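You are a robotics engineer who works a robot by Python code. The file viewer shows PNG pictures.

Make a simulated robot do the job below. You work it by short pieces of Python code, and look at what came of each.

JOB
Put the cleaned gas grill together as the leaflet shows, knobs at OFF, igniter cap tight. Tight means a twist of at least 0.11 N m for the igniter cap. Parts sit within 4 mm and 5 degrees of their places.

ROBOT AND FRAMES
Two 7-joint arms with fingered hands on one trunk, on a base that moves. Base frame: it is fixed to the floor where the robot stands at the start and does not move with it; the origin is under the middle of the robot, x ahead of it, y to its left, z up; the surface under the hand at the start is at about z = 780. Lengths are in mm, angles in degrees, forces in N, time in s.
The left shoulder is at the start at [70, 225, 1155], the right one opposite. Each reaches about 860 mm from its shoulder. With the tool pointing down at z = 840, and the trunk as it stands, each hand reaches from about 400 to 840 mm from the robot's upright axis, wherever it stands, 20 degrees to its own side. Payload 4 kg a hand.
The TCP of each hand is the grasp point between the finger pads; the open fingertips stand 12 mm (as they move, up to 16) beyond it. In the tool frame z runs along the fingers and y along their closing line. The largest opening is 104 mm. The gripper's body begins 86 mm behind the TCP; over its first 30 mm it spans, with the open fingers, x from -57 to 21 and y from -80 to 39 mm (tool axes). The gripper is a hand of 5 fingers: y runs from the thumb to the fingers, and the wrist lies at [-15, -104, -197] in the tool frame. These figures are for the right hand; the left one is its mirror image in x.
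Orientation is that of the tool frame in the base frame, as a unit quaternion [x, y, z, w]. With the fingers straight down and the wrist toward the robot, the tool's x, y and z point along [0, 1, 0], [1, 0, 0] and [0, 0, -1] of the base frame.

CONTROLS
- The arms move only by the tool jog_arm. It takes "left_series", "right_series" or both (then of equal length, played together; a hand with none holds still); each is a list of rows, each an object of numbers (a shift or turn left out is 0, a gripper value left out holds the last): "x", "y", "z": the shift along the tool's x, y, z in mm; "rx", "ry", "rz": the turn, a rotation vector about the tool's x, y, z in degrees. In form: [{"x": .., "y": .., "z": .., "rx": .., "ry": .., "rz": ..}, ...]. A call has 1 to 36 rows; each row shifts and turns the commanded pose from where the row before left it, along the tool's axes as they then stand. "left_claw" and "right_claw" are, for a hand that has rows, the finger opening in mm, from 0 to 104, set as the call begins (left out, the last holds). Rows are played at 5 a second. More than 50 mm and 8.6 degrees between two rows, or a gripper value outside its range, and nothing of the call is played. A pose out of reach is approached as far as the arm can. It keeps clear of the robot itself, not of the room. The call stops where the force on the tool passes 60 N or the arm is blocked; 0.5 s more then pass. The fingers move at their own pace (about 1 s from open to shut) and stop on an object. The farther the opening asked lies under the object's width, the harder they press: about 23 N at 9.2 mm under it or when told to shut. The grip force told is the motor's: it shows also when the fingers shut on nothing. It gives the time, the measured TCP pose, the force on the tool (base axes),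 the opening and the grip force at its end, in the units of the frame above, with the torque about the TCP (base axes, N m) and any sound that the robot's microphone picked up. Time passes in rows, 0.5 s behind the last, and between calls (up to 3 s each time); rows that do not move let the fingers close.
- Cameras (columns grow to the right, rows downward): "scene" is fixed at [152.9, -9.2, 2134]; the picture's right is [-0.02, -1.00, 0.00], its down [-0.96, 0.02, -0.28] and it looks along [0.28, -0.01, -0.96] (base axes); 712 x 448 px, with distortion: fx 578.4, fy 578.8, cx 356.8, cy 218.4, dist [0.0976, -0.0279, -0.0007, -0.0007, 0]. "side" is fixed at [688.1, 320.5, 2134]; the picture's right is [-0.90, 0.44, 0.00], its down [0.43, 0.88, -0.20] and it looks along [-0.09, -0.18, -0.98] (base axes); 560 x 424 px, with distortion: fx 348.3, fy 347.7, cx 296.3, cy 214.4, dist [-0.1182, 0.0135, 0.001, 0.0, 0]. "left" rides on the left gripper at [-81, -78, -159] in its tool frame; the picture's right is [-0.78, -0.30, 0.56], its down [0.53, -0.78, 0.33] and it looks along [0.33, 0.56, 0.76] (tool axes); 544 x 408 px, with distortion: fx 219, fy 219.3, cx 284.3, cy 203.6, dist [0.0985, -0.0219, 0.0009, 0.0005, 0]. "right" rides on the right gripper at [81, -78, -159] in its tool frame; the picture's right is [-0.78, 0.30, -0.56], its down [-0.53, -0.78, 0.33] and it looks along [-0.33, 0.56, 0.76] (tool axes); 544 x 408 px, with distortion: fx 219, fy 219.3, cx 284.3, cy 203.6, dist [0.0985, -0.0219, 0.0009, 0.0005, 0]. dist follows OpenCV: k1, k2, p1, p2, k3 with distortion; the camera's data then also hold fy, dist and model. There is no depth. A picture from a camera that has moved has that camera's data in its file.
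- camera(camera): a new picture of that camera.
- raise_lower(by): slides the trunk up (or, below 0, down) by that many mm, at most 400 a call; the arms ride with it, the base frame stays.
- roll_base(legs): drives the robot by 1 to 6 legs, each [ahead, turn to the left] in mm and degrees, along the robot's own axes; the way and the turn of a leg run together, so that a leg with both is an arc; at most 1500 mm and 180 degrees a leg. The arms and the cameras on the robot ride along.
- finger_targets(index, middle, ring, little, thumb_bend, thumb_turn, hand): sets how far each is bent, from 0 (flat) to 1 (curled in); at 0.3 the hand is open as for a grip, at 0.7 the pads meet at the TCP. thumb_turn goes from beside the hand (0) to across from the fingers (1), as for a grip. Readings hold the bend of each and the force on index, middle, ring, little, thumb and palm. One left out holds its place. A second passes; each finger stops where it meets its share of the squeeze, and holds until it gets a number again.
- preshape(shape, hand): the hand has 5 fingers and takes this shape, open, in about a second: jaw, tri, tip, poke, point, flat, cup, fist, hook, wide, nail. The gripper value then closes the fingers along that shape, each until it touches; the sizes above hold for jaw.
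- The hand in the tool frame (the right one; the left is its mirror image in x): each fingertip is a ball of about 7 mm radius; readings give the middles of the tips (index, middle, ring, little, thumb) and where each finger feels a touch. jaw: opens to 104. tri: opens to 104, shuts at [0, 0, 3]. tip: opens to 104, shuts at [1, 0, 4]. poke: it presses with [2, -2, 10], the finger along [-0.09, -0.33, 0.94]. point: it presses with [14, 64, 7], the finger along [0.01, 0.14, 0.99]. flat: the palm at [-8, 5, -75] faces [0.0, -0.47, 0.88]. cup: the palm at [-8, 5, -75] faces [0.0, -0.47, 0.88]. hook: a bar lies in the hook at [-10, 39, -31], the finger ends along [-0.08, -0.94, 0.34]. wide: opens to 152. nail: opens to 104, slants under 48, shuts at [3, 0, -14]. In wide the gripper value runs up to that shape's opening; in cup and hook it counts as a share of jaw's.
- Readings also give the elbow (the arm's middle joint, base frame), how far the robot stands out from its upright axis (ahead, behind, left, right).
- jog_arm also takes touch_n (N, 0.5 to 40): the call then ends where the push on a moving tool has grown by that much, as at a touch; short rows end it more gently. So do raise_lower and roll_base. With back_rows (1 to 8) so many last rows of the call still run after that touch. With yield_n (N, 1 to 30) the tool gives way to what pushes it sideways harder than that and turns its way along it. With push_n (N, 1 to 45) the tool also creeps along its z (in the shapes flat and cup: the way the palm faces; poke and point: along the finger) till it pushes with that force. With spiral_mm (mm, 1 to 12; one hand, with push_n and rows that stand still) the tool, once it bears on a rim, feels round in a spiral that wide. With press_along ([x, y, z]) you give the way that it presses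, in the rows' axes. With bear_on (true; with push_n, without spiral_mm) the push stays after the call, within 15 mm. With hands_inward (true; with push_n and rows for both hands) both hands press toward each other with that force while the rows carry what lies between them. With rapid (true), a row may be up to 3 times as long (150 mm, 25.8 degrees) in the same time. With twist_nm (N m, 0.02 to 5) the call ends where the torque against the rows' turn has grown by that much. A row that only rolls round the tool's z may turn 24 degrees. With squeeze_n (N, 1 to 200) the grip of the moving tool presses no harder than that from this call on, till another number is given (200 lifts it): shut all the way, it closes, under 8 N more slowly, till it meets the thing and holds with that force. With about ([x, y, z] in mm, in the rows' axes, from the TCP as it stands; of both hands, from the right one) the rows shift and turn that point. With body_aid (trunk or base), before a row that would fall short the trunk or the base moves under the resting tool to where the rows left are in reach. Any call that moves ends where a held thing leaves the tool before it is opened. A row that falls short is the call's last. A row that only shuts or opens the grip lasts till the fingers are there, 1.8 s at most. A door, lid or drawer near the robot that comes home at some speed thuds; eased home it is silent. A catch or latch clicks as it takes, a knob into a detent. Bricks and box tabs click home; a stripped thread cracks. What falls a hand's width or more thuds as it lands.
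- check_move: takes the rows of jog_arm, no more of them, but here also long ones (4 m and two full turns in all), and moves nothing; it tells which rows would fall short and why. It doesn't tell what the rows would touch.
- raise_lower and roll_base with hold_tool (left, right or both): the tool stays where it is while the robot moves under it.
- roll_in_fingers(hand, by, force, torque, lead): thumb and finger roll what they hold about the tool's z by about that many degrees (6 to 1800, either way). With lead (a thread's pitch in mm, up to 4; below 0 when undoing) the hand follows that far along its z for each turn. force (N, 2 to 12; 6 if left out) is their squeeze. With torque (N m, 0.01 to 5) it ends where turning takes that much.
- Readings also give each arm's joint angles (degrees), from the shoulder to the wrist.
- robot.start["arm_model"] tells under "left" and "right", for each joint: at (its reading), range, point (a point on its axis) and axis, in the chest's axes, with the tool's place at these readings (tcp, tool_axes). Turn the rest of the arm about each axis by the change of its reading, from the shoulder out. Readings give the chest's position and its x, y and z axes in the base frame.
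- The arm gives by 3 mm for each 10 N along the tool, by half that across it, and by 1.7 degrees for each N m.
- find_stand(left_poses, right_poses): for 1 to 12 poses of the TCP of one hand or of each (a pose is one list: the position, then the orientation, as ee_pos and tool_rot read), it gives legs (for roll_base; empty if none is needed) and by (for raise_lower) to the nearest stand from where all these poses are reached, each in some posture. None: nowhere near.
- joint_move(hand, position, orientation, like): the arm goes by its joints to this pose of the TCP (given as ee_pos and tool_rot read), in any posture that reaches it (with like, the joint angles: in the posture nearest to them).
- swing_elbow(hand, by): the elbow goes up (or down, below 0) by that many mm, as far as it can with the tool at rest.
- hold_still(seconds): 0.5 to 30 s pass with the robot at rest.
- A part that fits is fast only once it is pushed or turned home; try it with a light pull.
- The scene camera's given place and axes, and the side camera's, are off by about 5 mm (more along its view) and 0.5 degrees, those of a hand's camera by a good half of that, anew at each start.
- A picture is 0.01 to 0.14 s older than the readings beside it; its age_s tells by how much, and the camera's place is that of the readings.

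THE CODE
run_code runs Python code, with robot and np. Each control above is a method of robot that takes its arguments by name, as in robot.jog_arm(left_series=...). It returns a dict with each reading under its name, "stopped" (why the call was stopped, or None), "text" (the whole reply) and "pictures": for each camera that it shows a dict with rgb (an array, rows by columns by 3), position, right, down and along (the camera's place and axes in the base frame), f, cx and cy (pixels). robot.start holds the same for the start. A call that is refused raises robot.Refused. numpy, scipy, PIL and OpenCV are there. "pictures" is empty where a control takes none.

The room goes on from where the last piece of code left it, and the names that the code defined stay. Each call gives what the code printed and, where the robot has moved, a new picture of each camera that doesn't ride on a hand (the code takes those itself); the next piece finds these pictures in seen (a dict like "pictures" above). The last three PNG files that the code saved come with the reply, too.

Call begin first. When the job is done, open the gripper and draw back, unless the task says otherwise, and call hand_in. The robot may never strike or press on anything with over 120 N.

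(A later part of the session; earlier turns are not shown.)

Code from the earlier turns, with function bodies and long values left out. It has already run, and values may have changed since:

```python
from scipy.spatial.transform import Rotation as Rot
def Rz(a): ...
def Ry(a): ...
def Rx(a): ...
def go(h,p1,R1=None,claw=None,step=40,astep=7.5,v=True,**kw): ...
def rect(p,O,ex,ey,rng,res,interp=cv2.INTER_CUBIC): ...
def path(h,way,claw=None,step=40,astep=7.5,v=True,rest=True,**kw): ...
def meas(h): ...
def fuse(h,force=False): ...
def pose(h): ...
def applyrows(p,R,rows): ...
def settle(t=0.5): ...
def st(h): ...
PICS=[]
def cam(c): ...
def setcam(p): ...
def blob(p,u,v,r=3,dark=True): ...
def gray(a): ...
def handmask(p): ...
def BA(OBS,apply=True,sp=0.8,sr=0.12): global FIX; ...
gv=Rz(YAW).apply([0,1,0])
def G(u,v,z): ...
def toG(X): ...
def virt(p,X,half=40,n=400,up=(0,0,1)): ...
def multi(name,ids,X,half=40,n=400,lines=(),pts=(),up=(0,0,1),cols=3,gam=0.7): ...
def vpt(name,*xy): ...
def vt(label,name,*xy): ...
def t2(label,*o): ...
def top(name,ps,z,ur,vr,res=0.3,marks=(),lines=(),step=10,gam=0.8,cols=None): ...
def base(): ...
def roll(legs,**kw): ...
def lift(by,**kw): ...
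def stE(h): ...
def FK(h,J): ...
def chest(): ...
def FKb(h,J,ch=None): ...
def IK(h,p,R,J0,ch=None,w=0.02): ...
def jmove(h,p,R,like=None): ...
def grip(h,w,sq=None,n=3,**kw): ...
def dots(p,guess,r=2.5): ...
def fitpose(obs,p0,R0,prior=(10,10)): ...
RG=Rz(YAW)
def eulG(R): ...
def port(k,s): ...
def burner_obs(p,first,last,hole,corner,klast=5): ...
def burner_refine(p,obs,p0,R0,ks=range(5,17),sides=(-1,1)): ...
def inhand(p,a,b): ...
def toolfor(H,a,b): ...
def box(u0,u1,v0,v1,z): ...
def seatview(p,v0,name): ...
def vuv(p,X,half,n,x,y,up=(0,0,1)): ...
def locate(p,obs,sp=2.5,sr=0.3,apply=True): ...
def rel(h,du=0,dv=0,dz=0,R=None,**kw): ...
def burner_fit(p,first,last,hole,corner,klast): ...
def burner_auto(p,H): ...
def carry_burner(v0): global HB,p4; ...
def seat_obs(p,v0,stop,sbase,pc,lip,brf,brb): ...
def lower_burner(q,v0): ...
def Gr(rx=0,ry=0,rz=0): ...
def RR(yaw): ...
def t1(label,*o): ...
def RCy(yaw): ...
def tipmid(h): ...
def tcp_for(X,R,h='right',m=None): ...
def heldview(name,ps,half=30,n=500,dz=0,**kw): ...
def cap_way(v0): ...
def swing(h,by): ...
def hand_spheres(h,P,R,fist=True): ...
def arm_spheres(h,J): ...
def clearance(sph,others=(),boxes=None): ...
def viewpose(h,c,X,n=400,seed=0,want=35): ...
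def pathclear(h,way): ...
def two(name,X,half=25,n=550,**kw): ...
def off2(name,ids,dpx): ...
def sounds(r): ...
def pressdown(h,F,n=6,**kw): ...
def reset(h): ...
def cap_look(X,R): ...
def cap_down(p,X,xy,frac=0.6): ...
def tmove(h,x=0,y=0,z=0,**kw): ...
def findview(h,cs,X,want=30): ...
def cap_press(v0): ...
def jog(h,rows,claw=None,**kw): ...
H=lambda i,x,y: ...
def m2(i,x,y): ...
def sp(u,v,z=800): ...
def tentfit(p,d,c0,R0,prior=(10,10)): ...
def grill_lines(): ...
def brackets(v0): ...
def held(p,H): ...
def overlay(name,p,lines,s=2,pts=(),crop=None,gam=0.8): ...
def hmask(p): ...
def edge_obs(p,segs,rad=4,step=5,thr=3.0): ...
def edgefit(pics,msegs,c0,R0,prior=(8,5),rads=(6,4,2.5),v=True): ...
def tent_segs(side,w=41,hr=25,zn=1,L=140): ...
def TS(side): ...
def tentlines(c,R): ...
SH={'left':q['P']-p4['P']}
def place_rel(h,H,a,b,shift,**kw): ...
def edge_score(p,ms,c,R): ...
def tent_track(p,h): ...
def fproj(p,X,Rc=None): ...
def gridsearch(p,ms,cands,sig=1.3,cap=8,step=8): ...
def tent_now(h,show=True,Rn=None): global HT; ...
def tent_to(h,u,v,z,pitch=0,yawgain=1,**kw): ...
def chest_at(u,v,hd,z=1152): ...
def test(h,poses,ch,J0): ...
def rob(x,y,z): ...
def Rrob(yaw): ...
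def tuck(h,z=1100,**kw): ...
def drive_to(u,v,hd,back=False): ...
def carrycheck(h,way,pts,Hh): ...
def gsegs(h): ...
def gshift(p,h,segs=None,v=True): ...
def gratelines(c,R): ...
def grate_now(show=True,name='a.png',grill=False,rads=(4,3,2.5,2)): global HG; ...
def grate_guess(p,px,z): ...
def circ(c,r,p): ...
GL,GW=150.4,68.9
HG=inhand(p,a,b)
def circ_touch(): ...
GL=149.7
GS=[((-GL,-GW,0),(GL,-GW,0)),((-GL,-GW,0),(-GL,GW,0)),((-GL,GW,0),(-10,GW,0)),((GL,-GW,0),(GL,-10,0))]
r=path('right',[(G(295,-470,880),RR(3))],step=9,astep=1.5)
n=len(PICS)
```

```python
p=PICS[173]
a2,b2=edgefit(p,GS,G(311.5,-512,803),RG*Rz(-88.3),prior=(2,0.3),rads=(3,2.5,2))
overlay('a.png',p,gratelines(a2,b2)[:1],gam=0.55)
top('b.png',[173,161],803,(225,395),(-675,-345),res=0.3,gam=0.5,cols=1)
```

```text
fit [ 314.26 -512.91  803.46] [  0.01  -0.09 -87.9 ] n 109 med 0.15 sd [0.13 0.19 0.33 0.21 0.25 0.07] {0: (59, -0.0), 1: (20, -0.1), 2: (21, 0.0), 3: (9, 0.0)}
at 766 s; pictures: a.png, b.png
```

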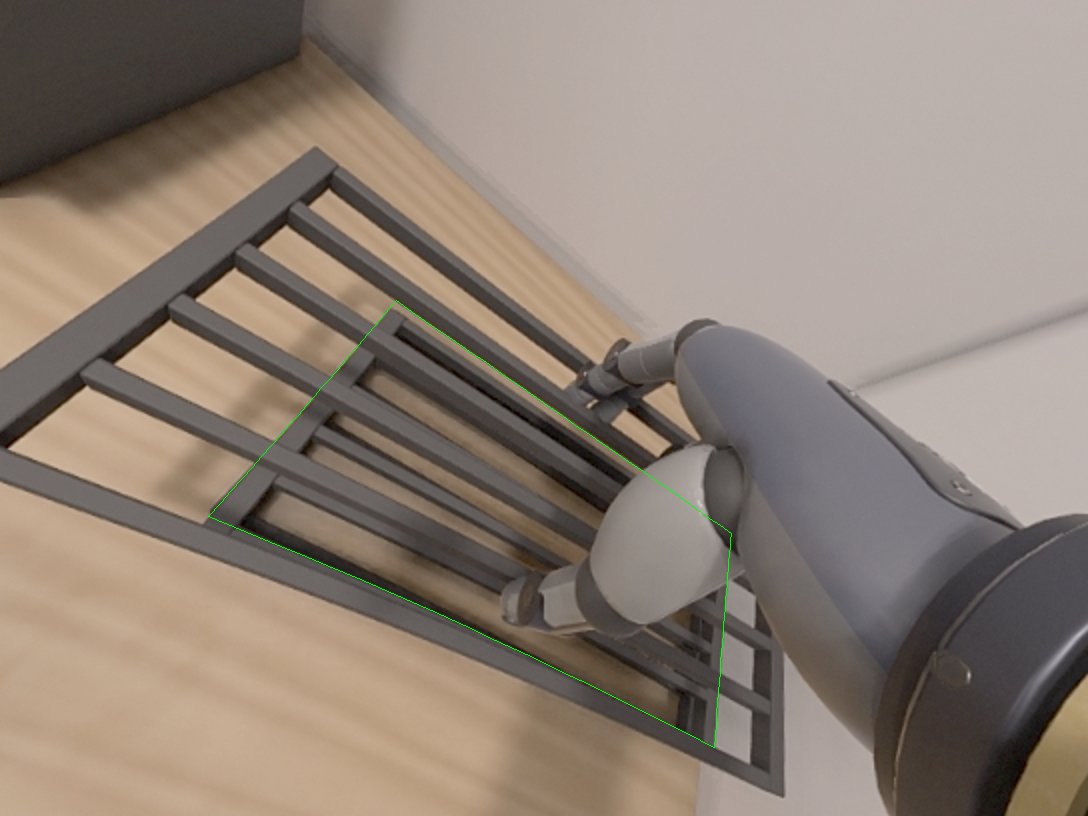

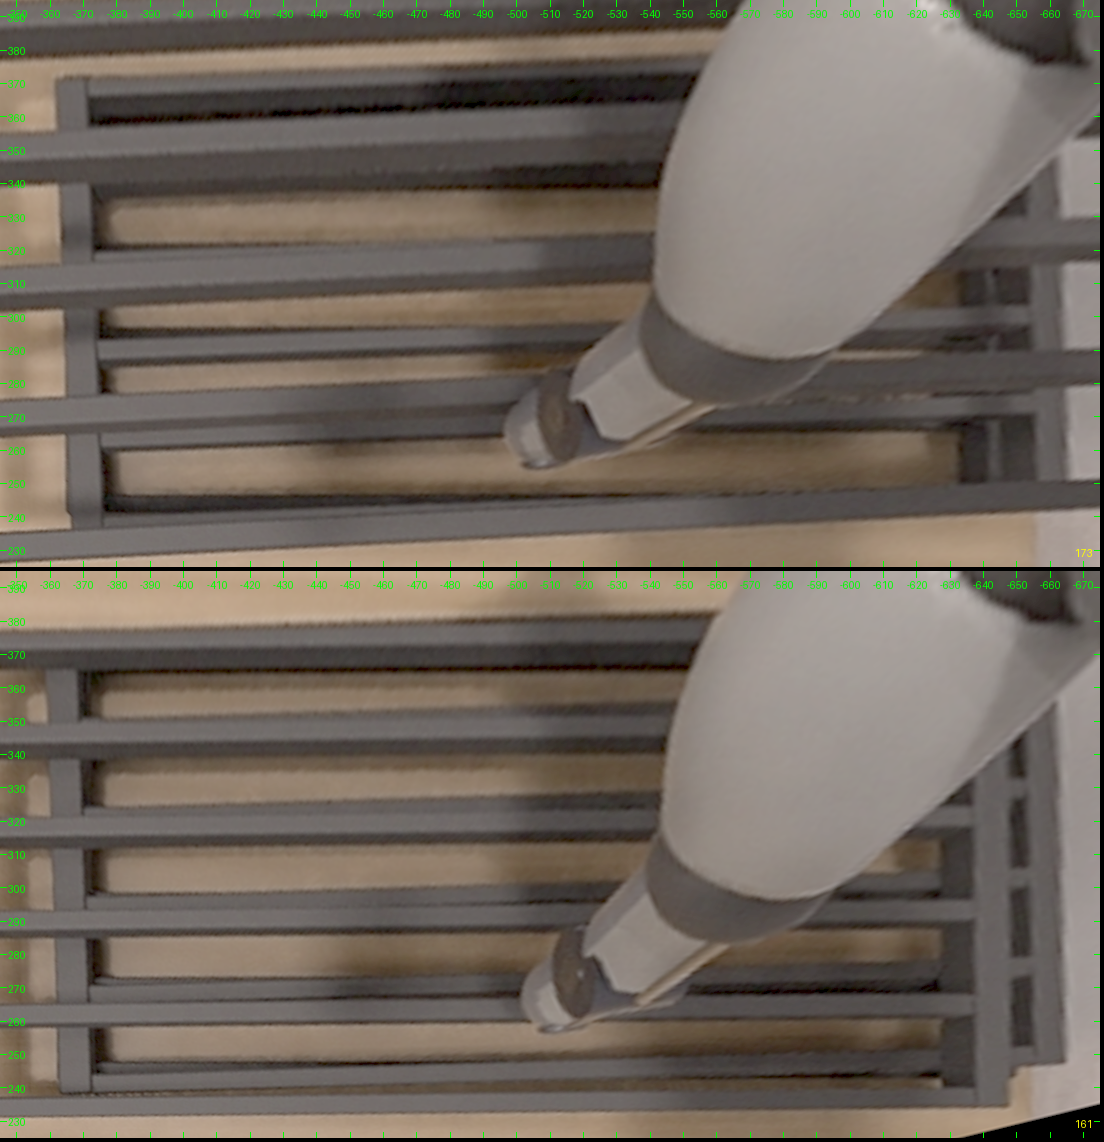

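```python
def grate_to(u,v,z,yaw,pitch=0,roll=0,**kw):
    return place_rel('right',HG,G(u,v,z),RG*Rz(yaw)*Rot.from_euler('xy',[roll,pitch],degrees=True),SH['right'],**kw)
r=grate_to(307.6,-503,823,-88.4,pitch=0.2,roll=0.4,step=7,astep=1); print(sounds(r))
p,a,b=grate_now(rads=(3,2.5,2)); circ_touch()
top('b.png',[p],803,(225,395),(-675,-345),res=0.3,gam=0.5,cols=1)
```

```text
right t=768.5 est=[ 672.8  -537.74  821.9 ] d=[1.2  2.74 2.3 ] q=[0.746, 0.666, -0.002, 0.005] F=[0.3, -0.7, -10.2] T=[-0.02, 0.02, 0.02] gap=82.5 gf=23.4 ff=[13.0, 9.3, 0.0, 0.1, 22.2, 0.1] elb=[259.4, -472.5, 1015.3] J=[53.4, 41.0, -32.5, 49.3, 51.3, -56.2, -3.6]
[]
fit [ 306.69 -503.03  823.17] [  0.56  -0.2  -87.78] n 115 med 0.1 sd [0.08 0.26 0.16 0.21 0.25 0.06] {0: (55, 0.0), 1: (22, -0.0), 2: (27, 0.0), 3: (11, 0.2)}
   in hand [ 0.04  0.45 -1.27] [0.64 0.29 0.53] corners [[232.0, -356.1, 822.0], [369.7, -350.8, 823.3], [381.3, -649.9, 824.4], [243.6, -655.3, 823.0]]
   touch [[8.6, 45.0, 2.2], [-8.6, 45.6, 4.0], None, None, [-0.1, -41.6, 2.2]] tips [[9.4, 49.2, 4.7], [-8.2, 48.8, 3.4], [0.6, -46.4, 3.0]] F [0.3, -0.7, -10.2]
at 768 s; pictures: scene, side, a.png, b.png
```

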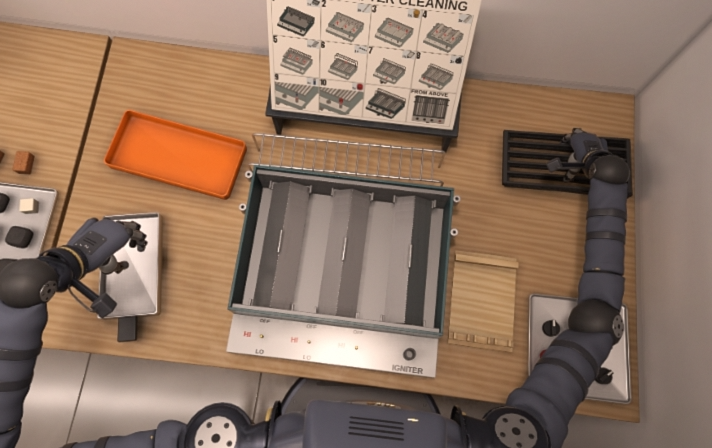

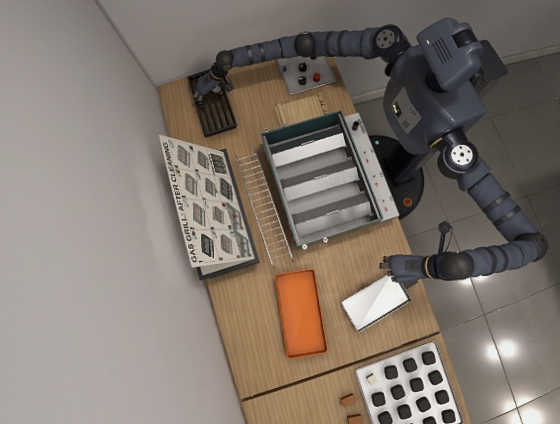

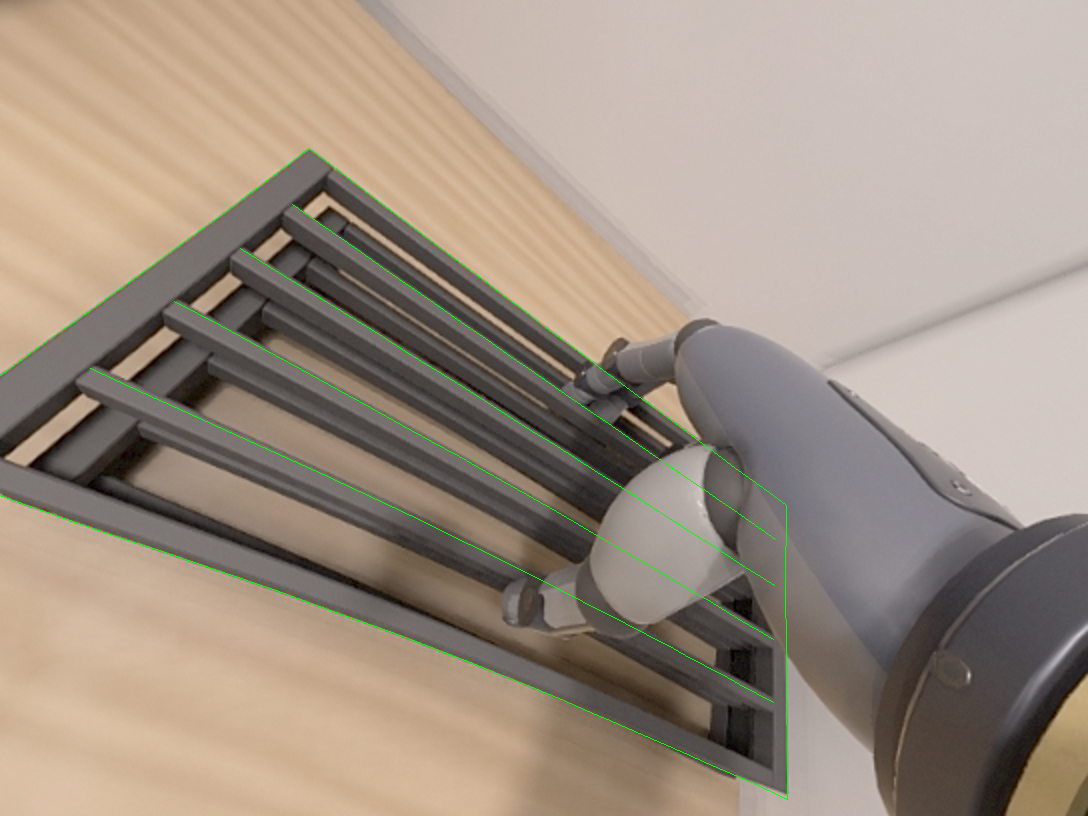

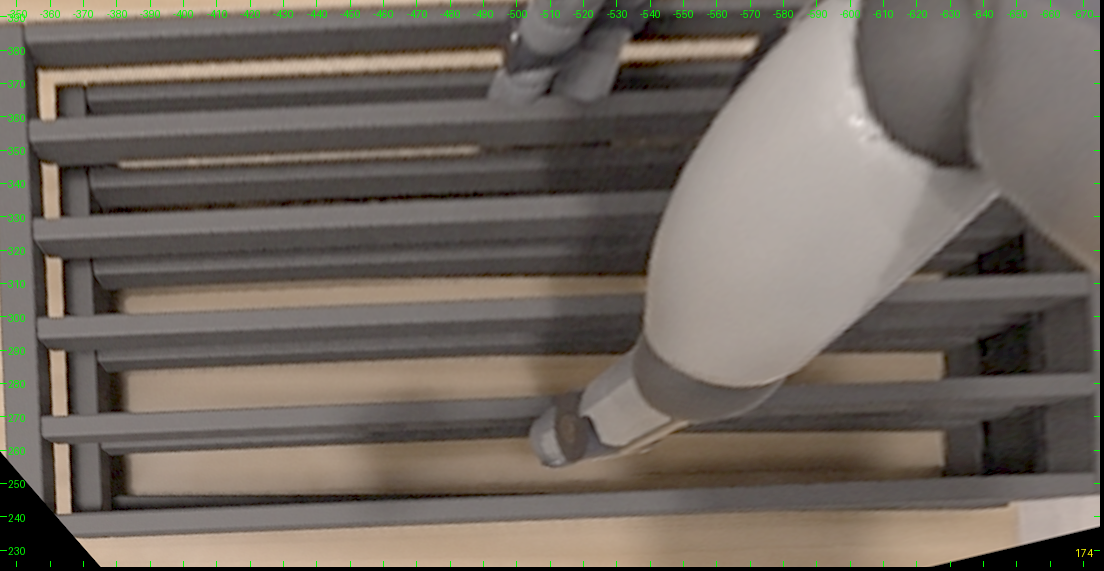

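```python
r=grate_to(305.6,-503,819,-88.4,pitch=0.0,roll=0.4,step=3,astep=1,v=False)
r=rel('right',0,0,-12,step=1.5,touch_n=8); print(sounds(r))
p,a,b=grate_now(rads=(3,2.5,2)); circ_touch()
```

```text
Traceback (most recent call last):
  File "code161", line 1, in <module>
    r=grate_to(305.6,-503,819,-88.4,pitch=0.0,roll=0.4,step=3,astep=1,v=False)
TypeError: grate_to() got multiple values for argument 'v'
at 768 s; pictures: none, as the robot has not moved
```

```python
r=grate_to(305.6,-503,819,-88.4,pitch=0.0,roll=0.4,step=3,astep=1)
r=rel('right',0,0,-12,step=1.5,touch_n=8); print(sounds(r))
p,a,b=grate_now(rads=(3,2.5,2)); circ_touch()
```

```text
right t=769.6 est=[ 671.72 -537.55  817.73] d=[-0.12  2.75  1.77] q=[0.749, 0.662, -0.002, 0.003] F=[0.0, 0.7, -10.0] T=[-0.04, 0.03, -0.01] gap=82.5 gf=23.0 ff=[13.1, 9.1, 0.1, 0.1, 22.1, 0.0] elb=[260.0, -470.8, 1016.6] J=[52.9, 41.0, -32.6, 49.5, 50.9, -55.9, -2.8]
STOPPED stopped in row 8 (right hand): the force on the tool changed by as much as was asked; the commanded pose now lies on the row's line, as far along as the tool got
right t=772.3 est=[ 671.72 -537.55  814.1 ] d=[-0.12  3.75  0.  ] q=[0.749, 0.662, -0.003, 0.002] F=[-0.3, 1.3, -6.8] T=[0.01, 0.1, -0.02] gap=82.5 gf=23.2 ff=[12.4, 9.5, 0.0, 0.0, 22.8, 0.0] elb=[261.0, -468.4, 1011.1] J=[52.6, 40.6, -32.5, 48.8, 50.9, -55.3, -3.1]
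   err [ 0.    0.   -8.37]
["stopped in row 8 (right hand): the force on the tool changed by as much as was asked; the commanded pose now lies on the row's line, as far along as the tool got"]
fit [ 306.13 -503.09  815.3 ] [ -0.06   0.18 -88.75] n 115 med 0.05 sd [0.07 0.25 0.16 0.2  0.23 0.04] {0: (55, -0.0), 1: (22, 0.0), 2: (27, 0.0), 3: (11, -0.0)}
   in hand [-0.06  0.99 -1.2 ] [0.21 0.53 0.19] corners [[234.0, -354.9, 815.9], [371.7, -351.9, 815.7], [378.3, -651.2, 814.8], [240.5, -654.3, 814.9]]
   touch [[7.5, 44.1, 3.5], [-8.9, 43.6, 3.9], None, None, [-0.1, -41.1, 2.2]] tips [[7.9, 48.3, 5.5], [-8.6, 49.0, 4.0], [0.3, -46.0, 2.1]] F [-0.3, 1.3, -6.8]
at 772 s; pictures: scene, side, a.png
```

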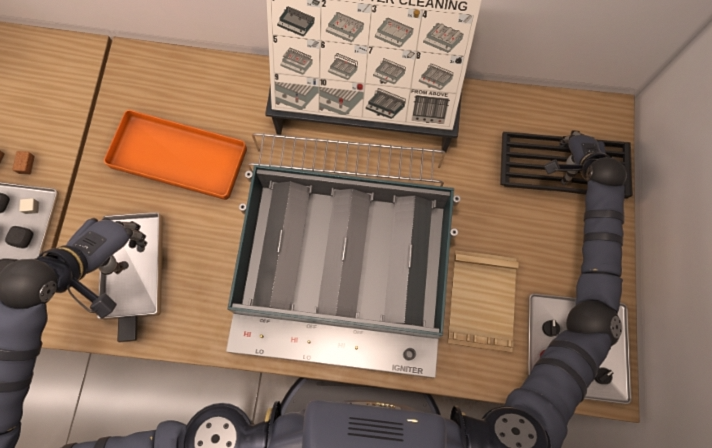

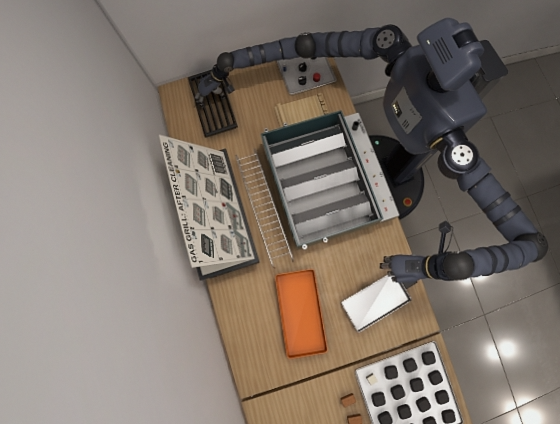

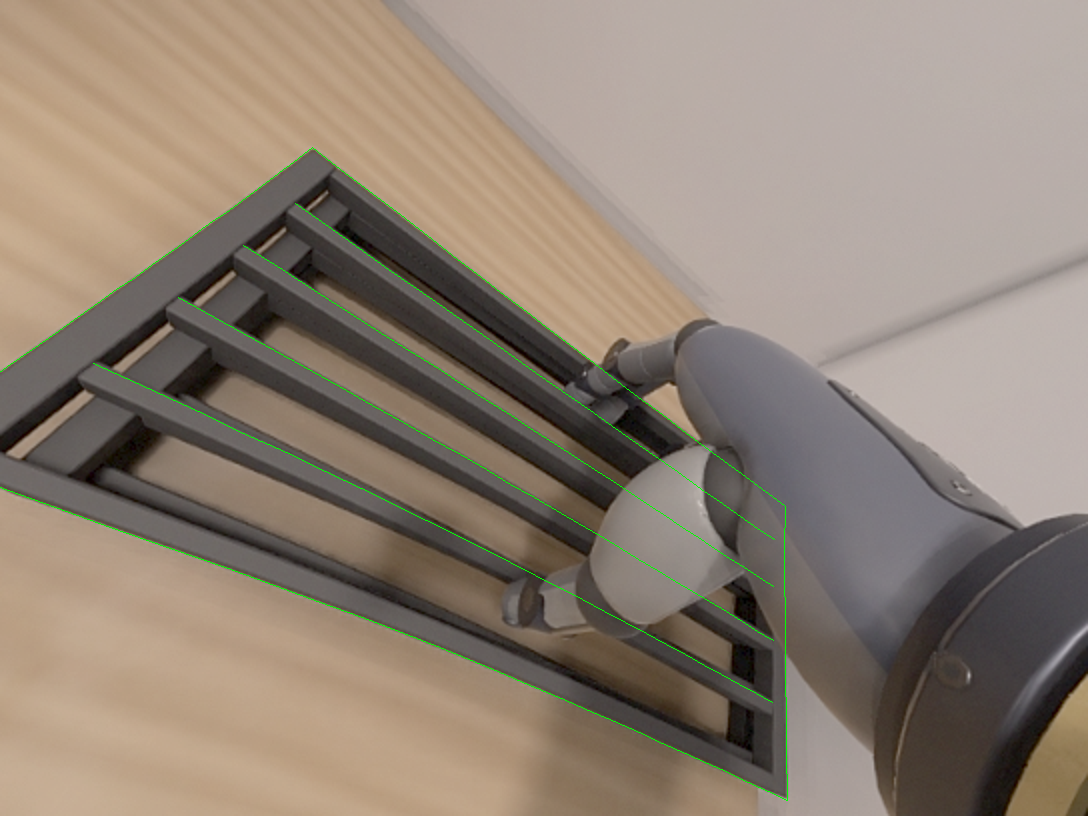

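```python
r=rel('right',0,0,-1.5,v=False)
grip('right',90); reset('right')
p,a,b=grate_now(False,rads=(4,3,2.5,2)); d=HG[0]
P,R=pose('right')
r=go('right',P+R.apply([d[0],d[1]+0.3,d[2]+6.3]),R,step=1.5,touch_n=4); print(sounds(r)); HG=(np.array([0,0,-6.]),HG[1])
p,a,b=grate_now(rads=(4,3,2.5,2)); circ_touch()
```

```text
right t=776.8 est=[ 670.73 -535.43  813.52] d=[-0.43  0.93  0.28] q=[0.749, 0.662, -0.003, 0.002] F=[0.9, -0.5, 0.3] T=[-0.04, 0.0, 0.04] gap=91.8 gf=0.1 ff=[0.1, 0.0, 0.0, 0.0, 0.0, 0.0] elb=[261.8, -465.7, 1012.3] J=[52.7, 40.4, -32.4, 48.3, 50.9, -55.1, -3.5]
   tips [[9.0, 51.6, 4.0], [-8.9, 51.8, 3.9], [-25.1, -6.4, -56.7], [-36.1, -8.5, -63.4], [0.4, -52.3, 3.1]]
fit [ 304.34 -500.33  815.69] [  0.17   0.1  -88.89] n 115 med 0.05 sd [0.07 0.25 0.16 0.2  0.23 0.04] {0: (55, -0.0), 1: (22, -0.0), 2: (27, 0.0), 3: (11, 0.0)}
   in hand [-0.13  1.02 -1.89] [0.29 0.47 0.23] corners [[232.6, -352.0, 815.7], [370.3, -349.3, 816.1], [376.1, -648.7, 815.6], [238.4, -651.3, 815.2]]
STOPPED stopped in row 4 (right hand): the force on the tool changed by as much as was asked; the commanded pose now lies on the row's line, as far along as the tool got
right t=778.7 est=[ 671.52 -535.16  811.9 ] d=[ 0.48 -0.44  0.4 ] q=[0.749, 0.662, -0.003, 0.003] F=[1.6, -0.9, 0.1] T=[-0.01, 0.02, -0.03] gap=90.6 gf=0.1 ff=[0.1, 0.4, 0.0, 0.0, 0.0, 0.0] elb=[262.0, -465.2, 1013.1] J=[52.9, 39.9, -32.4, 47.1, 50.9, -54.6, -4.2]
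   err [ 0.07  0.34 -2.51]
["stopped in row 4 (right hand): the force on the tool changed by as much as was asked; the commanded pose now lies on the row's line, as far along as the tool got"]
fit [ 304.35 -500.12  816.99] [  0.15   0.1  -88.88] n 114 med 0.04 sd [0.07 0.24 0.15 0.19 0.22 0.04] {0: (55, -0.0), 1: (22, -0.0), 2: (27, 0.0), 3: (10, 0.1)}
   in hand [ 0.57 -0.26 -5.1 ] [0.23 0.52 0.25] corners [[232.5, -351.8, 817.1], [370.3, -349.1, 817.4], [376.2, -648.4, 816.9], [238.4, -651.1, 816.6]]
   touch [None, None, None, None, [4.4, -60.0, 10.3]] tips [[9.0, 51.6, 4.0], [-8.9, 51.8, 3.9], [0.4, -52.3, 3.1]] F [1.6, -0.9, 0.1]
at 779 s; pictures: scene, side, a.png
```

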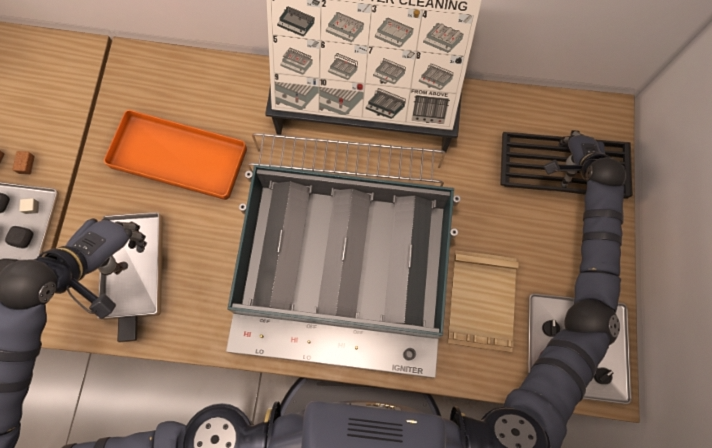

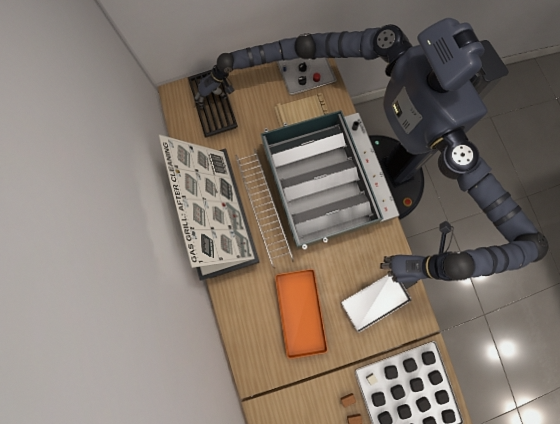

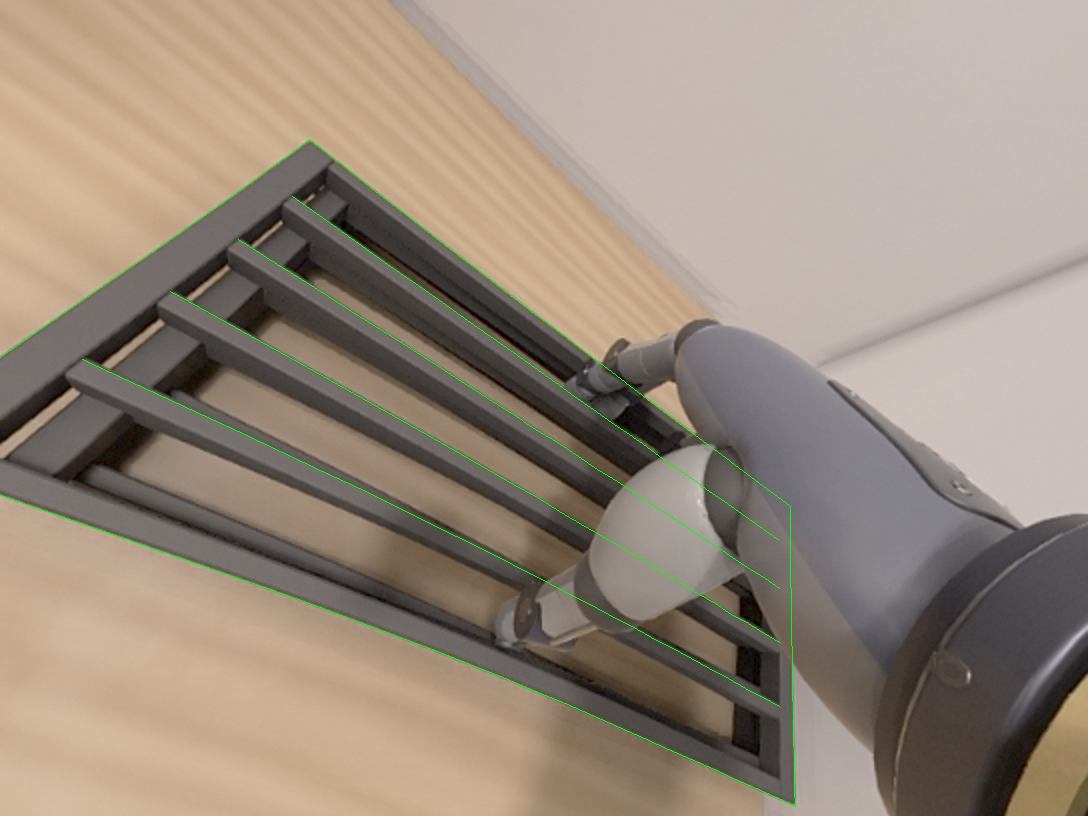

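```python
grip('right',86.5)
r=rel('right',0,0,-1.2,step=1.2,touch_n=4); circ_touch()
r=grip('right',0,200,n=5); p,a,b=grate_now(False,rads=(3,2.5,2)); circ_touch()
r=rel('right',0,0,14,step=2.5); print(sounds(r)); reset('right')
p,a,b=grate_now(rads=(3,2.5,2)); circ_touch()
```

```text
right t=780.3 est=[ 671.52 -535.16  811.9 ] d=[ 0.68 -0.54  0.5 ] q=[0.749, 0.662, -0.002, 0.004] F=[-0.1, -0.5, 0.8] T=[-0.01, -0.06, -0.04] gap=85.6 gf=1.3 ff=[0.6, 1.0, 0.1, 0.0, 1.1, 0.0] elb=[263.4, -463.5, 1012.9] J=[52.8, 40.0, -32.3, 47.3, 50.9, -54.4, -4.1]
   tips [[9.1, 50.9, 5.8], [-8.4, 50.1, 4.0], [-24.2, -5.0, -63.0], [-36.6, -6.2, -68.2], [0.0, -49.2, 3.4]]
right t=781.7 est=[ 671.99 -535.57  810.47] d=[ 0.81 -0.73 -0.27] q=[0.749, 0.662, -0.003, 0.005] F=[1.4, -0.2, 3.0] T=[0.03, -0.1, 0.03] gap=86.1 gf=0.3 ff=[0.7, 1.4, 0.0, 0.0, 0.5, 0.0] elb=[264.9, -464.7, 1012.6] J=[52.7, 39.9, -32.3, 47.1, 50.9, -54.3, -4.2]
   touch [[8.7, 46.4, 5.6], [-8.3, 45.7, 7.1], None, None, [0.1, -42.7, 2.5]] tips [[8.8, 51.4, 5.4], [-8.3, 50.0, 2.7], [0.3, -48.7, 3.3]] F [1.4, -0.2, 3.0]
right t=783.7 est=[ 671.99 -535.57  810.47] d=[ 1.21 -0.53 -0.57] q=[0.749, 0.662, -0.003, 0.005] F=[2.0, -0.4, 2.2] T=[-0.05, -0.13, -0.01] gap=82.7 gf=18.4 ff=[7.3, 7.8, 0.0, 0.0, 13.0, 0.1] elb=[264.9, -464.7, 1012.6] J=[52.7, 39.9, -32.3, 47.1, 50.9, -54.2, -4.1]
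   tips [[9.2, 48.5, 4.6], [-8.0, 48.8, 4.2], [-25.5, -5.6, -62.8], [-36.7, -7.0, -68.2], [0.6, -45.7, 4.1]]
fit [ 306.13 -501.89  817.42] [ -0.39   0.65 -88.48] n 113 med 0.24 sd [0.11 0.31 0.19 0.25 0.28 0.07] {0: (55, 0.0), 1: (22, -0.0), 2: (27, 0.1), 3: (9, 0.1)}
   in hand [-0.9   0.99 -6.94] [-0.29  1.21  0.65] corners [[233.3, -354.1, 819.6], [371.0, -350.4, 818.7], [379.0, -649.7, 815.2], [241.2, -653.4, 816.2]]
   touch [[8.9, 44.4, 3.5], [-8.1, 44.7, 5.2], None, None, [0.2, -40.3, 4.0]] tips [[9.2, 48.5, 4.6], [-8.0, 48.8, 4.2], [0.6, -45.7, 4.1]] F [2.0, -0.4, 2.2]
right t=785.9 est=[ 671.99 -535.57  824.47] d=[ 0.11 -1.13 -1.27] q=[0.749, 0.663, -0.004, 0.003] F=[0.1, -0.8, -10.1] T=[0.01, 0.02, 0.0] gap=83.4 gf=23.2 ff=[10.7, 10.5, 0.0, 0.0, 21.2, 0.0] elb=[265.0, -467.3, 1015.9] J=[53.4, 40.7, -32.2, 49.0, 50.7, -56.5, -3.2]
[]
fit [ 305.95 -503.51  832.39] [ -0.64   1.77 -88.24] n 114 med 0.34 sd [0.11 0.33 0.22 0.28 0.34 0.08] {0: (55, -0.0), 1: (22, -0.1), 2: (27, 0.0), 3: (10, 0.1)}
   in hand [-1.54  0.55 -6.14] [-0.27  2.4   0.81] corners [[232.5, -356.1, 837.8], [370.2, -351.8, 836.2], [379.4, -650.9, 827.0], [241.7, -655.2, 828.5]]
   touch [[8.5, 44.6, 2.5], [-8.3, 45.4, 4.2], None, None, [-0.4, -40.0, 1.9]] tips [[9.2, 48.5, 4.6], [-7.6, 48.2, 4.6], [0.6, -45.7, 4.1]] F [0.1, -0.8, -10.1]
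at 786 s; pictures: scene, side, a.png
```

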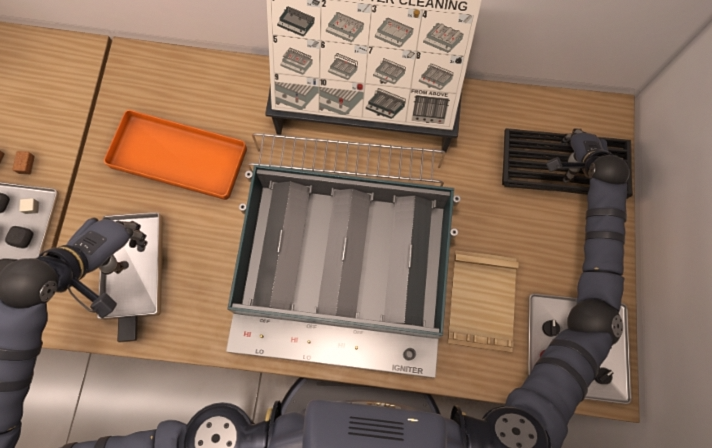

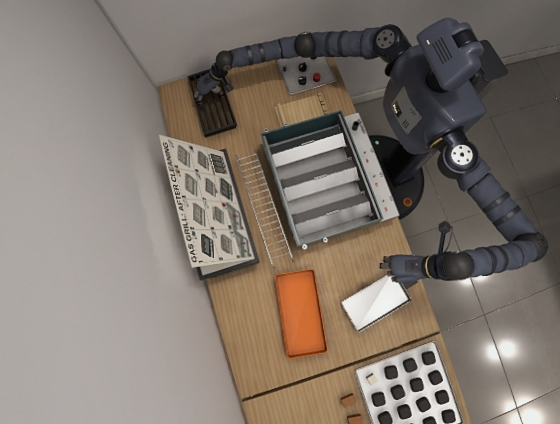

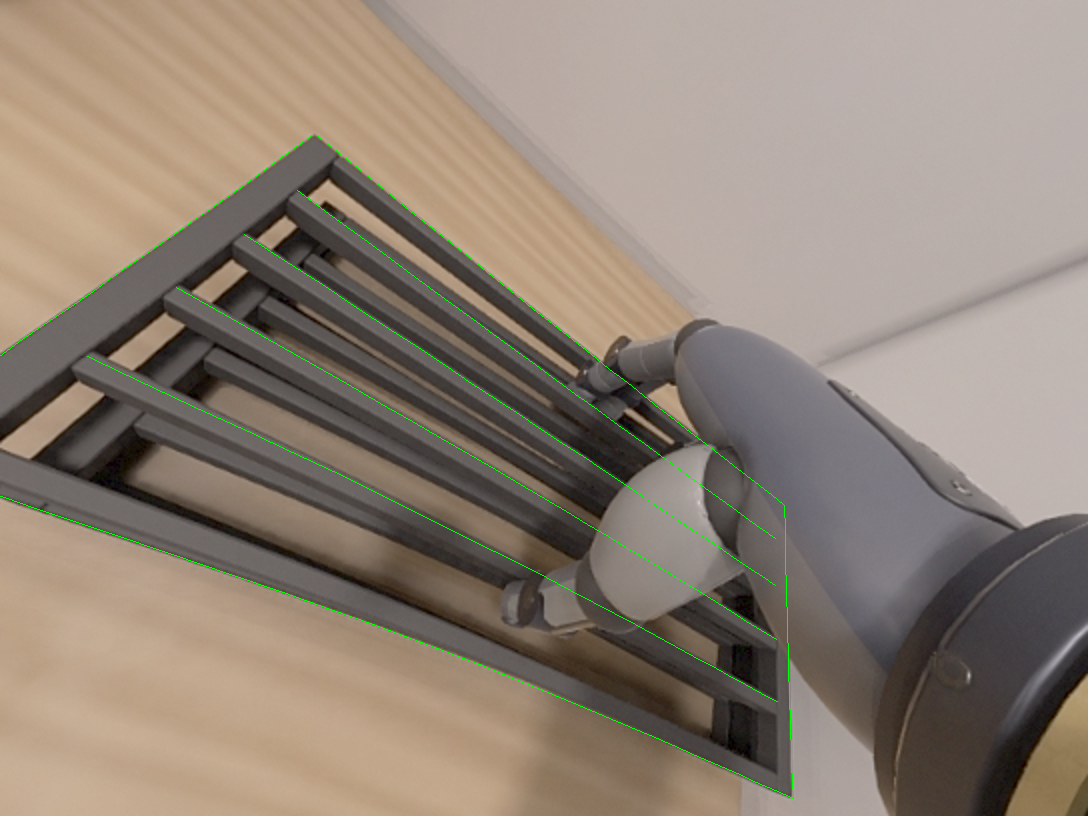

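```python
r=path('right',[(G(290,-470,875),RR(3))],step=9,astep=1.5); print(sounds(r))
HG=(np.array([0,1,-4.]),HG[1]*Ry(-1))
p,a,b=grate_now(rads=(6,5,4,3,2.5,2)); circ_touch()
```

```text
right t=788.3 est=[ 661.28 -502.71  875.  ] d=[ 1.72  0.51 -2.4 ] q=[0.736, 0.677, 0.001, 0.002] F=[0.4, 0.5, -9.5] T=[0.02, 0.03, 0.02] gap=83.4 gf=23.1 ff=[10.7, 10.5, 0.0, 0.0, 21.3, 0.0] elb=[250.0, -483.7, 1019.4] J=[52.3, 44.0, -31.5, 62.6, 50.3, -64.3, 3.3]
[]
fit [ 291.21 -470.04  880.18] [  0.13   1.74 -86.72] n 114 med 0.03 sd [0.07 0.24 0.15 0.19 0.23 0.04] {0: (55, -0.0), 1: (22, -0.0), 2: (27, -0.0), 3: (10, 0.0)}
   in hand [-0.1   1.2  -5.18] [0.36 1.71 0.28] corners [[213.9, -324.6, 884.6], [351.4, -316.7, 884.9], [368.6, -615.5, 875.8], [231.0, -623.4, 875.5]]
   touch [[8.9, 44.8, 2.1], [-7.6, 45.2, 4.3], None, None, [0.0, -40.9, 2.3]] tips [[9.2, 48.5, 4.6], [-7.6, 48.2, 4.6], [0.6, -45.7, 4.1]] F [0.4, 0.5, -9.5]
at 788 s; pictures: scene, side, a.png
```

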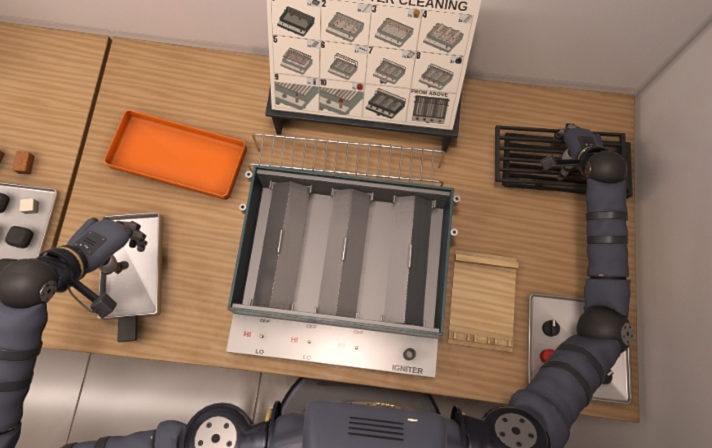

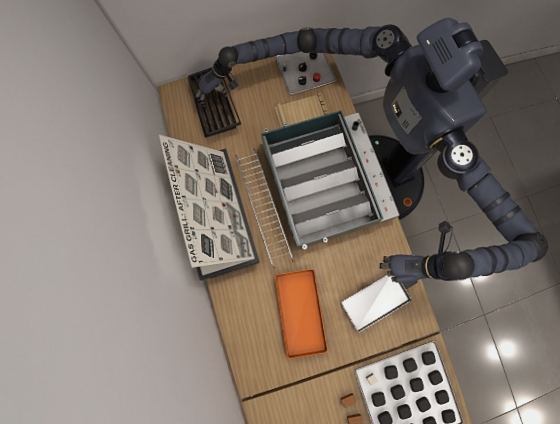

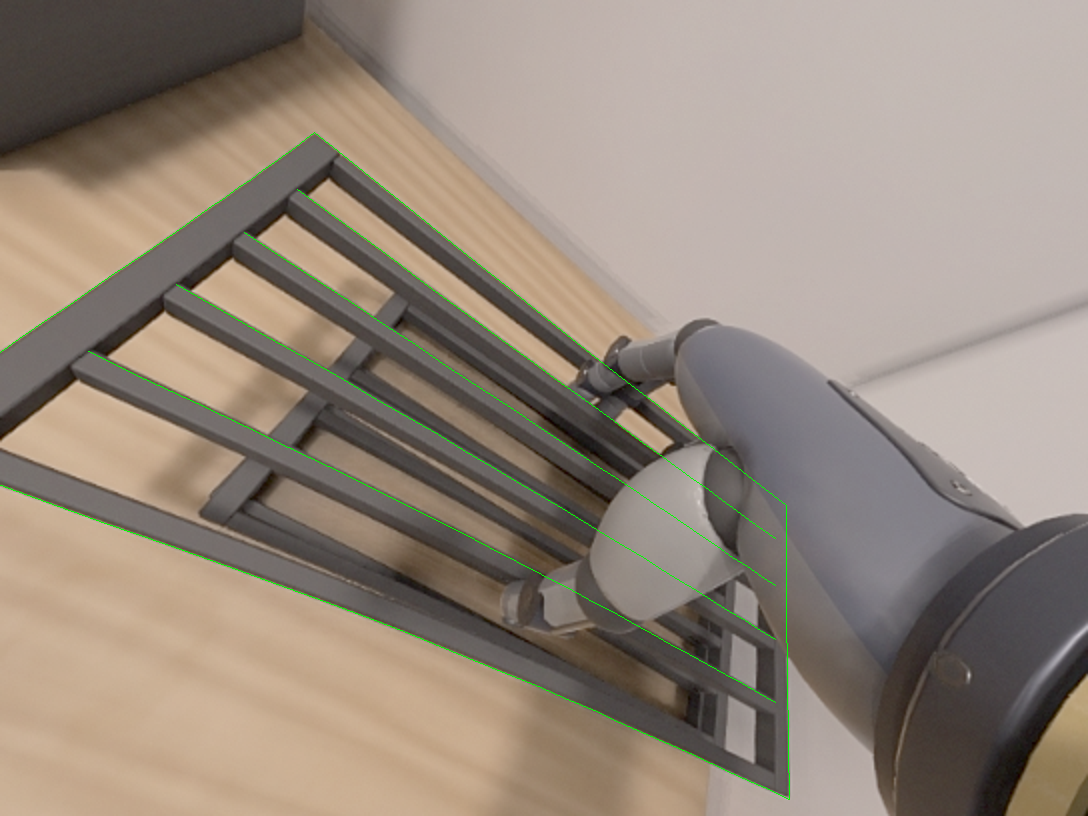

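```python
for w in [[(G(245,-425,985),RR(9))],[(G(110,-265,995),RR(45))],[(G(0,-140,988),RR(90))]]:
    r=path('right',w,step=11,astep=2.2); print(sounds(r)); stE('right')
    if r['stopped']: break
    p,a,b=grate_now(rads=(4,3,2.5,2),grill=True); circ_touch()
    if HG[0][2]>-2.5: print('slipping'); break
```

```text
right t=792.4 est=[ 622.92 -451.94  985.  ] d=[ 0.08  0.64 -2.9 ] q=[0.7, 0.714, -0.002, -0.001] F=[0.4, -0.2, -9.6] T=[-0.02, 0.05, -0.01] gap=84.6 gf=22.9 ff=[10.7, 10.1, 0.0, 0.0, 20.6, 0.0] elb=[242.7, -504.0, 1045.9] J=[56.3, 49.1, -29.3, 81.9, 54.6, -81.2, 9.1]
[]
   elbow G [-124.4  -529.02 1045.9 ] out [719.0, 270.0, 612.0, 544.0]
fit [ 246.03 -424.94  989.66] [ -0.06   1.46 -80.88] n 111 med 0.03 sd [0.05 0.27 0.16 0.18 0.26 0.04] {0: (55, -0.0), 1: (18, 0.0), 2: (27, 0.0), 3: (11, 0.0)}
   in hand [-0.1   1.03 -4.66] [0.14 1.45 0.12] corners [[154.3, -288.1, 993.5], [290.3, -266.3, 993.4], [337.8, -561.8, 985.8], [201.7, -583.6, 985.9]]
   touch [[9.1, 44.8, 2.5], [-8.9, 44.5, 3.9], None, None, [-0.1, -41.3, 1.9]] tips [[9.0, 49.2, 5.6], [-9.1, 48.0, 4.5], [-0.1, -46.0, 3.8]] F [0.4, -0.2, -9.6]
right t=797.7 est=[ 511.29 -274.84  995.  ] d=[ 1.01  2.04 -3.4 ] q=[0.447, 0.895, 0.001, -0.001] F=[0.0, 0.6, -9.3] T=[-0.03, 0.02, 0.0] gap=84.9 gf=22.8 ff=[10.4, 10.0, 0.0, 0.1, 20.3, 0.0] elb=[227.6, -503.5, 1026.3] J=[49.6, 49.3, -29.3, 111.4, 71.2, -86.3, 3.3]
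[]
   elbow G [-139.43 -530.61 1026.3 ] out [594.0, 270.0, 613.0, 551.0]
fit [ 110.72 -264.33  999.36] [ -0.07   2.27 -44.64] n 115 med 0.11 sd [0.16 0.23 0.17 0.08 0.32 0.06] {0: (55, -0.0), 1: (22, -0.0), 2: (27, 0.0), 3: (11, 0.0)}
   in hand [-0.04  0.98 -4.36] [0.24 2.26 0.36] corners [[-44.1, -208.3, 1005.4], [52.7, -110.2, 1005.2], [265.6, -320.4, 993.4], [168.7, -418.5, 993.5]]
   touch [[8.5, 44.0, 2.0], [-7.9, 44.8, 3.9], None, None, [-0.4, -41.0, 2.7]] tips [[9.1, 47.7, 5.5], [-7.4, 48.3, 4.6], [-0.1, -46.0, 3.8]] F [0.0, 0.6, -9.3]
right t=802.9 est=[ 419.59 -135.86  988.  ] d=[-0.99  1.76 -1.9 ] q=[0.069, 0.998, -0.001, 0.002] F=[-0.4, -0.3, -10.0] T=[-0.03, 0.0, 0.02] gap=84.9 gf=22.7 ff=[10.3, 10.0, 0.0, 0.1, 20.2, 0.0] elb=[274.3, -449.5, 1004.4] J=[53.1, 36.2, -37.5, 118.2, 86.2, -91.7, -17.7]
[]
   elbow G [-100.63 -470.68 1004.4 ] out [491.0, 270.0, 613.0, 488.0]
fit [   0.19 -138.92  992.31] [-0.46  2.61  0.31] n 112 med 0.15 sd [0.26 0.09 0.17 0.25 0.22 0.07] {0: (52, -0.0), 1: (22, 0.0), 2: (27, -0.1), 3: (11, -0.1)}
   in hand [-0.19  1.08 -4.31] [-0.1   2.65  0.32] corners [[-149.0, -208.6, 999.7], [-149.7, -70.8, 998.6], [149.3, -69.2, 984.9], [150.1, -207.0, 986.0]]
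   touch [[8.6, 44.5, 2.3], [-7.9, 44.9, 5.1], None, None, [0.7, -41.7, 2.0]] tips [[9.1, 47.7, 5.5], [-7.4, 48.3, 4.6], [-0.1, -46.0, 3.8]] F [-0.4, -0.3, -10.0]
at 803 s; pictures: scene, side, a.png
```

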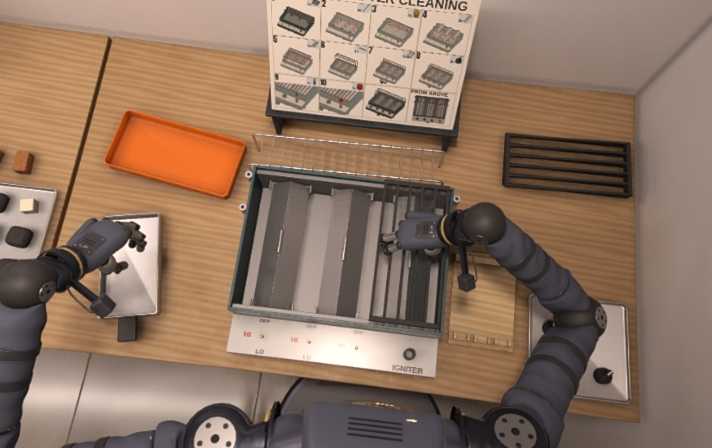

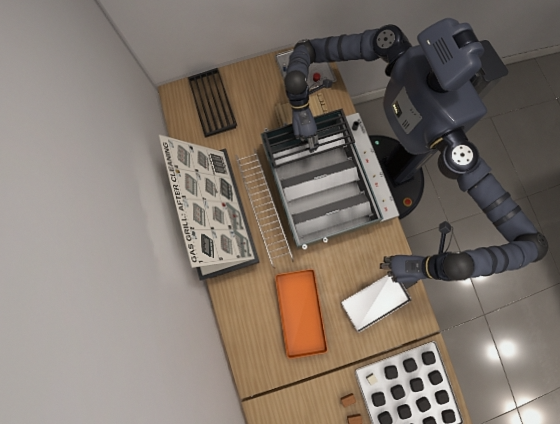

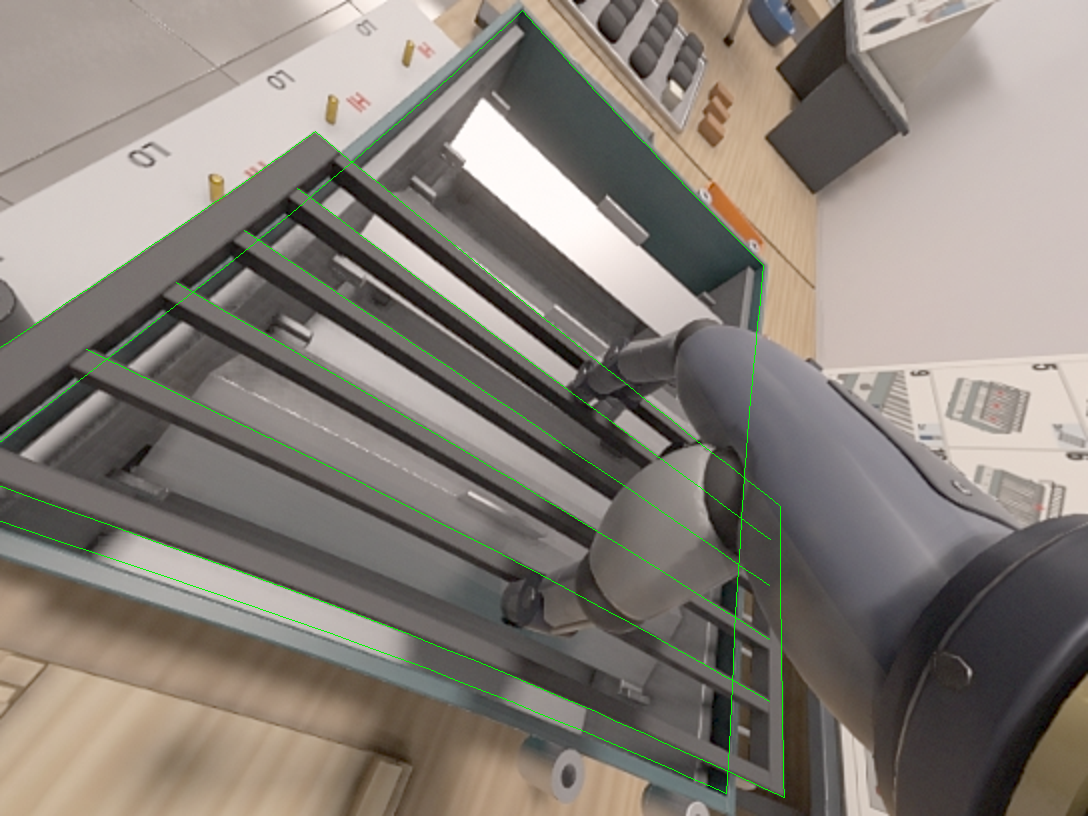

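```python
def gloc(p,segs,rads=(5,4,3,2.5),v=True):
    c,R=edgefit(p,segs,G(0,0,950),RG,prior=(3,0.25),rads=rads,v=v)
    f=lambda X:G(0,0,950)+RG.apply(R.inv().apply(X-c))
    return c,R,f
GSEG=[((-156.5,-40,5),(-156.5,210,5)),((-152.3,-40,5),(-152.3,205,5)),((-120,-217.6,5),(150,-217.6,5)),((-120,-213.2,5),(140,-213.2,5)),((-150,217.6,5),(150,217.6,5)),((-143.2,-30,-6),(-143.2,205,-6)),((156.5,100,5),(156.5,215,5)),((152.3,100,5),(152.3,210,5))]
def grate_rel(segs=None,name='a.png'):
    p,a,b=grate_now(False,rads=(3,2.5,2)); c,R,f=gloc(p,segs or GSEG)
    a2=f(a); b2=RG*R.inv()*b; SH['right']=a2-a
    print('   TRUE',toG(a2),eulG(b2),[toG(a2+b2.apply([x*GL,y*GW,0])).round(1).tolist() for x,y in ((-1,-1),(-1,1),(1,1),(1,-1))])
    inv=lambda X:c+R.apply(RG.inv().apply(X-G(0,0,950)))
    overlay(name,p,gratelines(a,b)[:1]+[[inv(x) for x in L] for L in grill_lines()],gam=0.6); return p,a2,b2
SH['right']=gv*2.5+[0,0,-2.5]
r=grate_to(0,-140.3,976,0,pitch=0.2,roll=0,step=3,astep=0.6)
p,a,b=grate_rel()
```

```text
right t=804.7 est=[ 419.04 -139.67  974.17] d=[-0.94  0.47 -3.07] q=[0.072, 0.997, 0.003, 0.022] F=[0.2, 0.2, -10.1] T=[-0.02, 0.01, 0.0] gap=84.5 gf=22.9 ff=[9.8, 10.1, 0.0, 0.1, 19.9, 0.0] elb=[262.0, -455.5, 996.6] J=[49.9, 38.2, -37.2, 120.5, 83.7, -89.1, -19.5]
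fit [  -0.05 -142.68  978.54] [ 0.11  0.16 -0.06] n 112 med 0.08 sd [0.26 0.09 0.17 0.24 0.22 0.07] {0: (52, -0.0), 1: (22, -0.0), 2: (27, 0.0), 3: (11, -0.0)}
   in hand [-0.14  1.2  -4.36] [-0.    2.59  0.25] corners [[-149.8, -211.4, 978.8], [-149.7, -73.6, 979.1], [149.7, -73.9, 978.3], [149.6, -211.7, 978.0]]
fit [ -0.21  -1.16 953.05] [-0.67 -0.11  0.18] n 323 med 0.31 sd [0.22 0.09 0.61 0.16 0.11 0.04] {0: (34, 0.8), 1: (36, -0.2), 2: (54, -1.1), 3: (52, 0.4), 4: (55, 0.0), 5: (47, -0.0), 6: (23, 1.0), 7: (22, -0.4)}
   TRUE [  -0.24 -141.81  973.84] [ 0.78  0.27 -0.24] [[-150.2, -210.1, 973.6], [-149.6, -72.3, 975.5], [149.7, -73.5, 974.1], [149.2, -211.3, 972.2]]
at 805 s; pictures: scene, side, a.png
```

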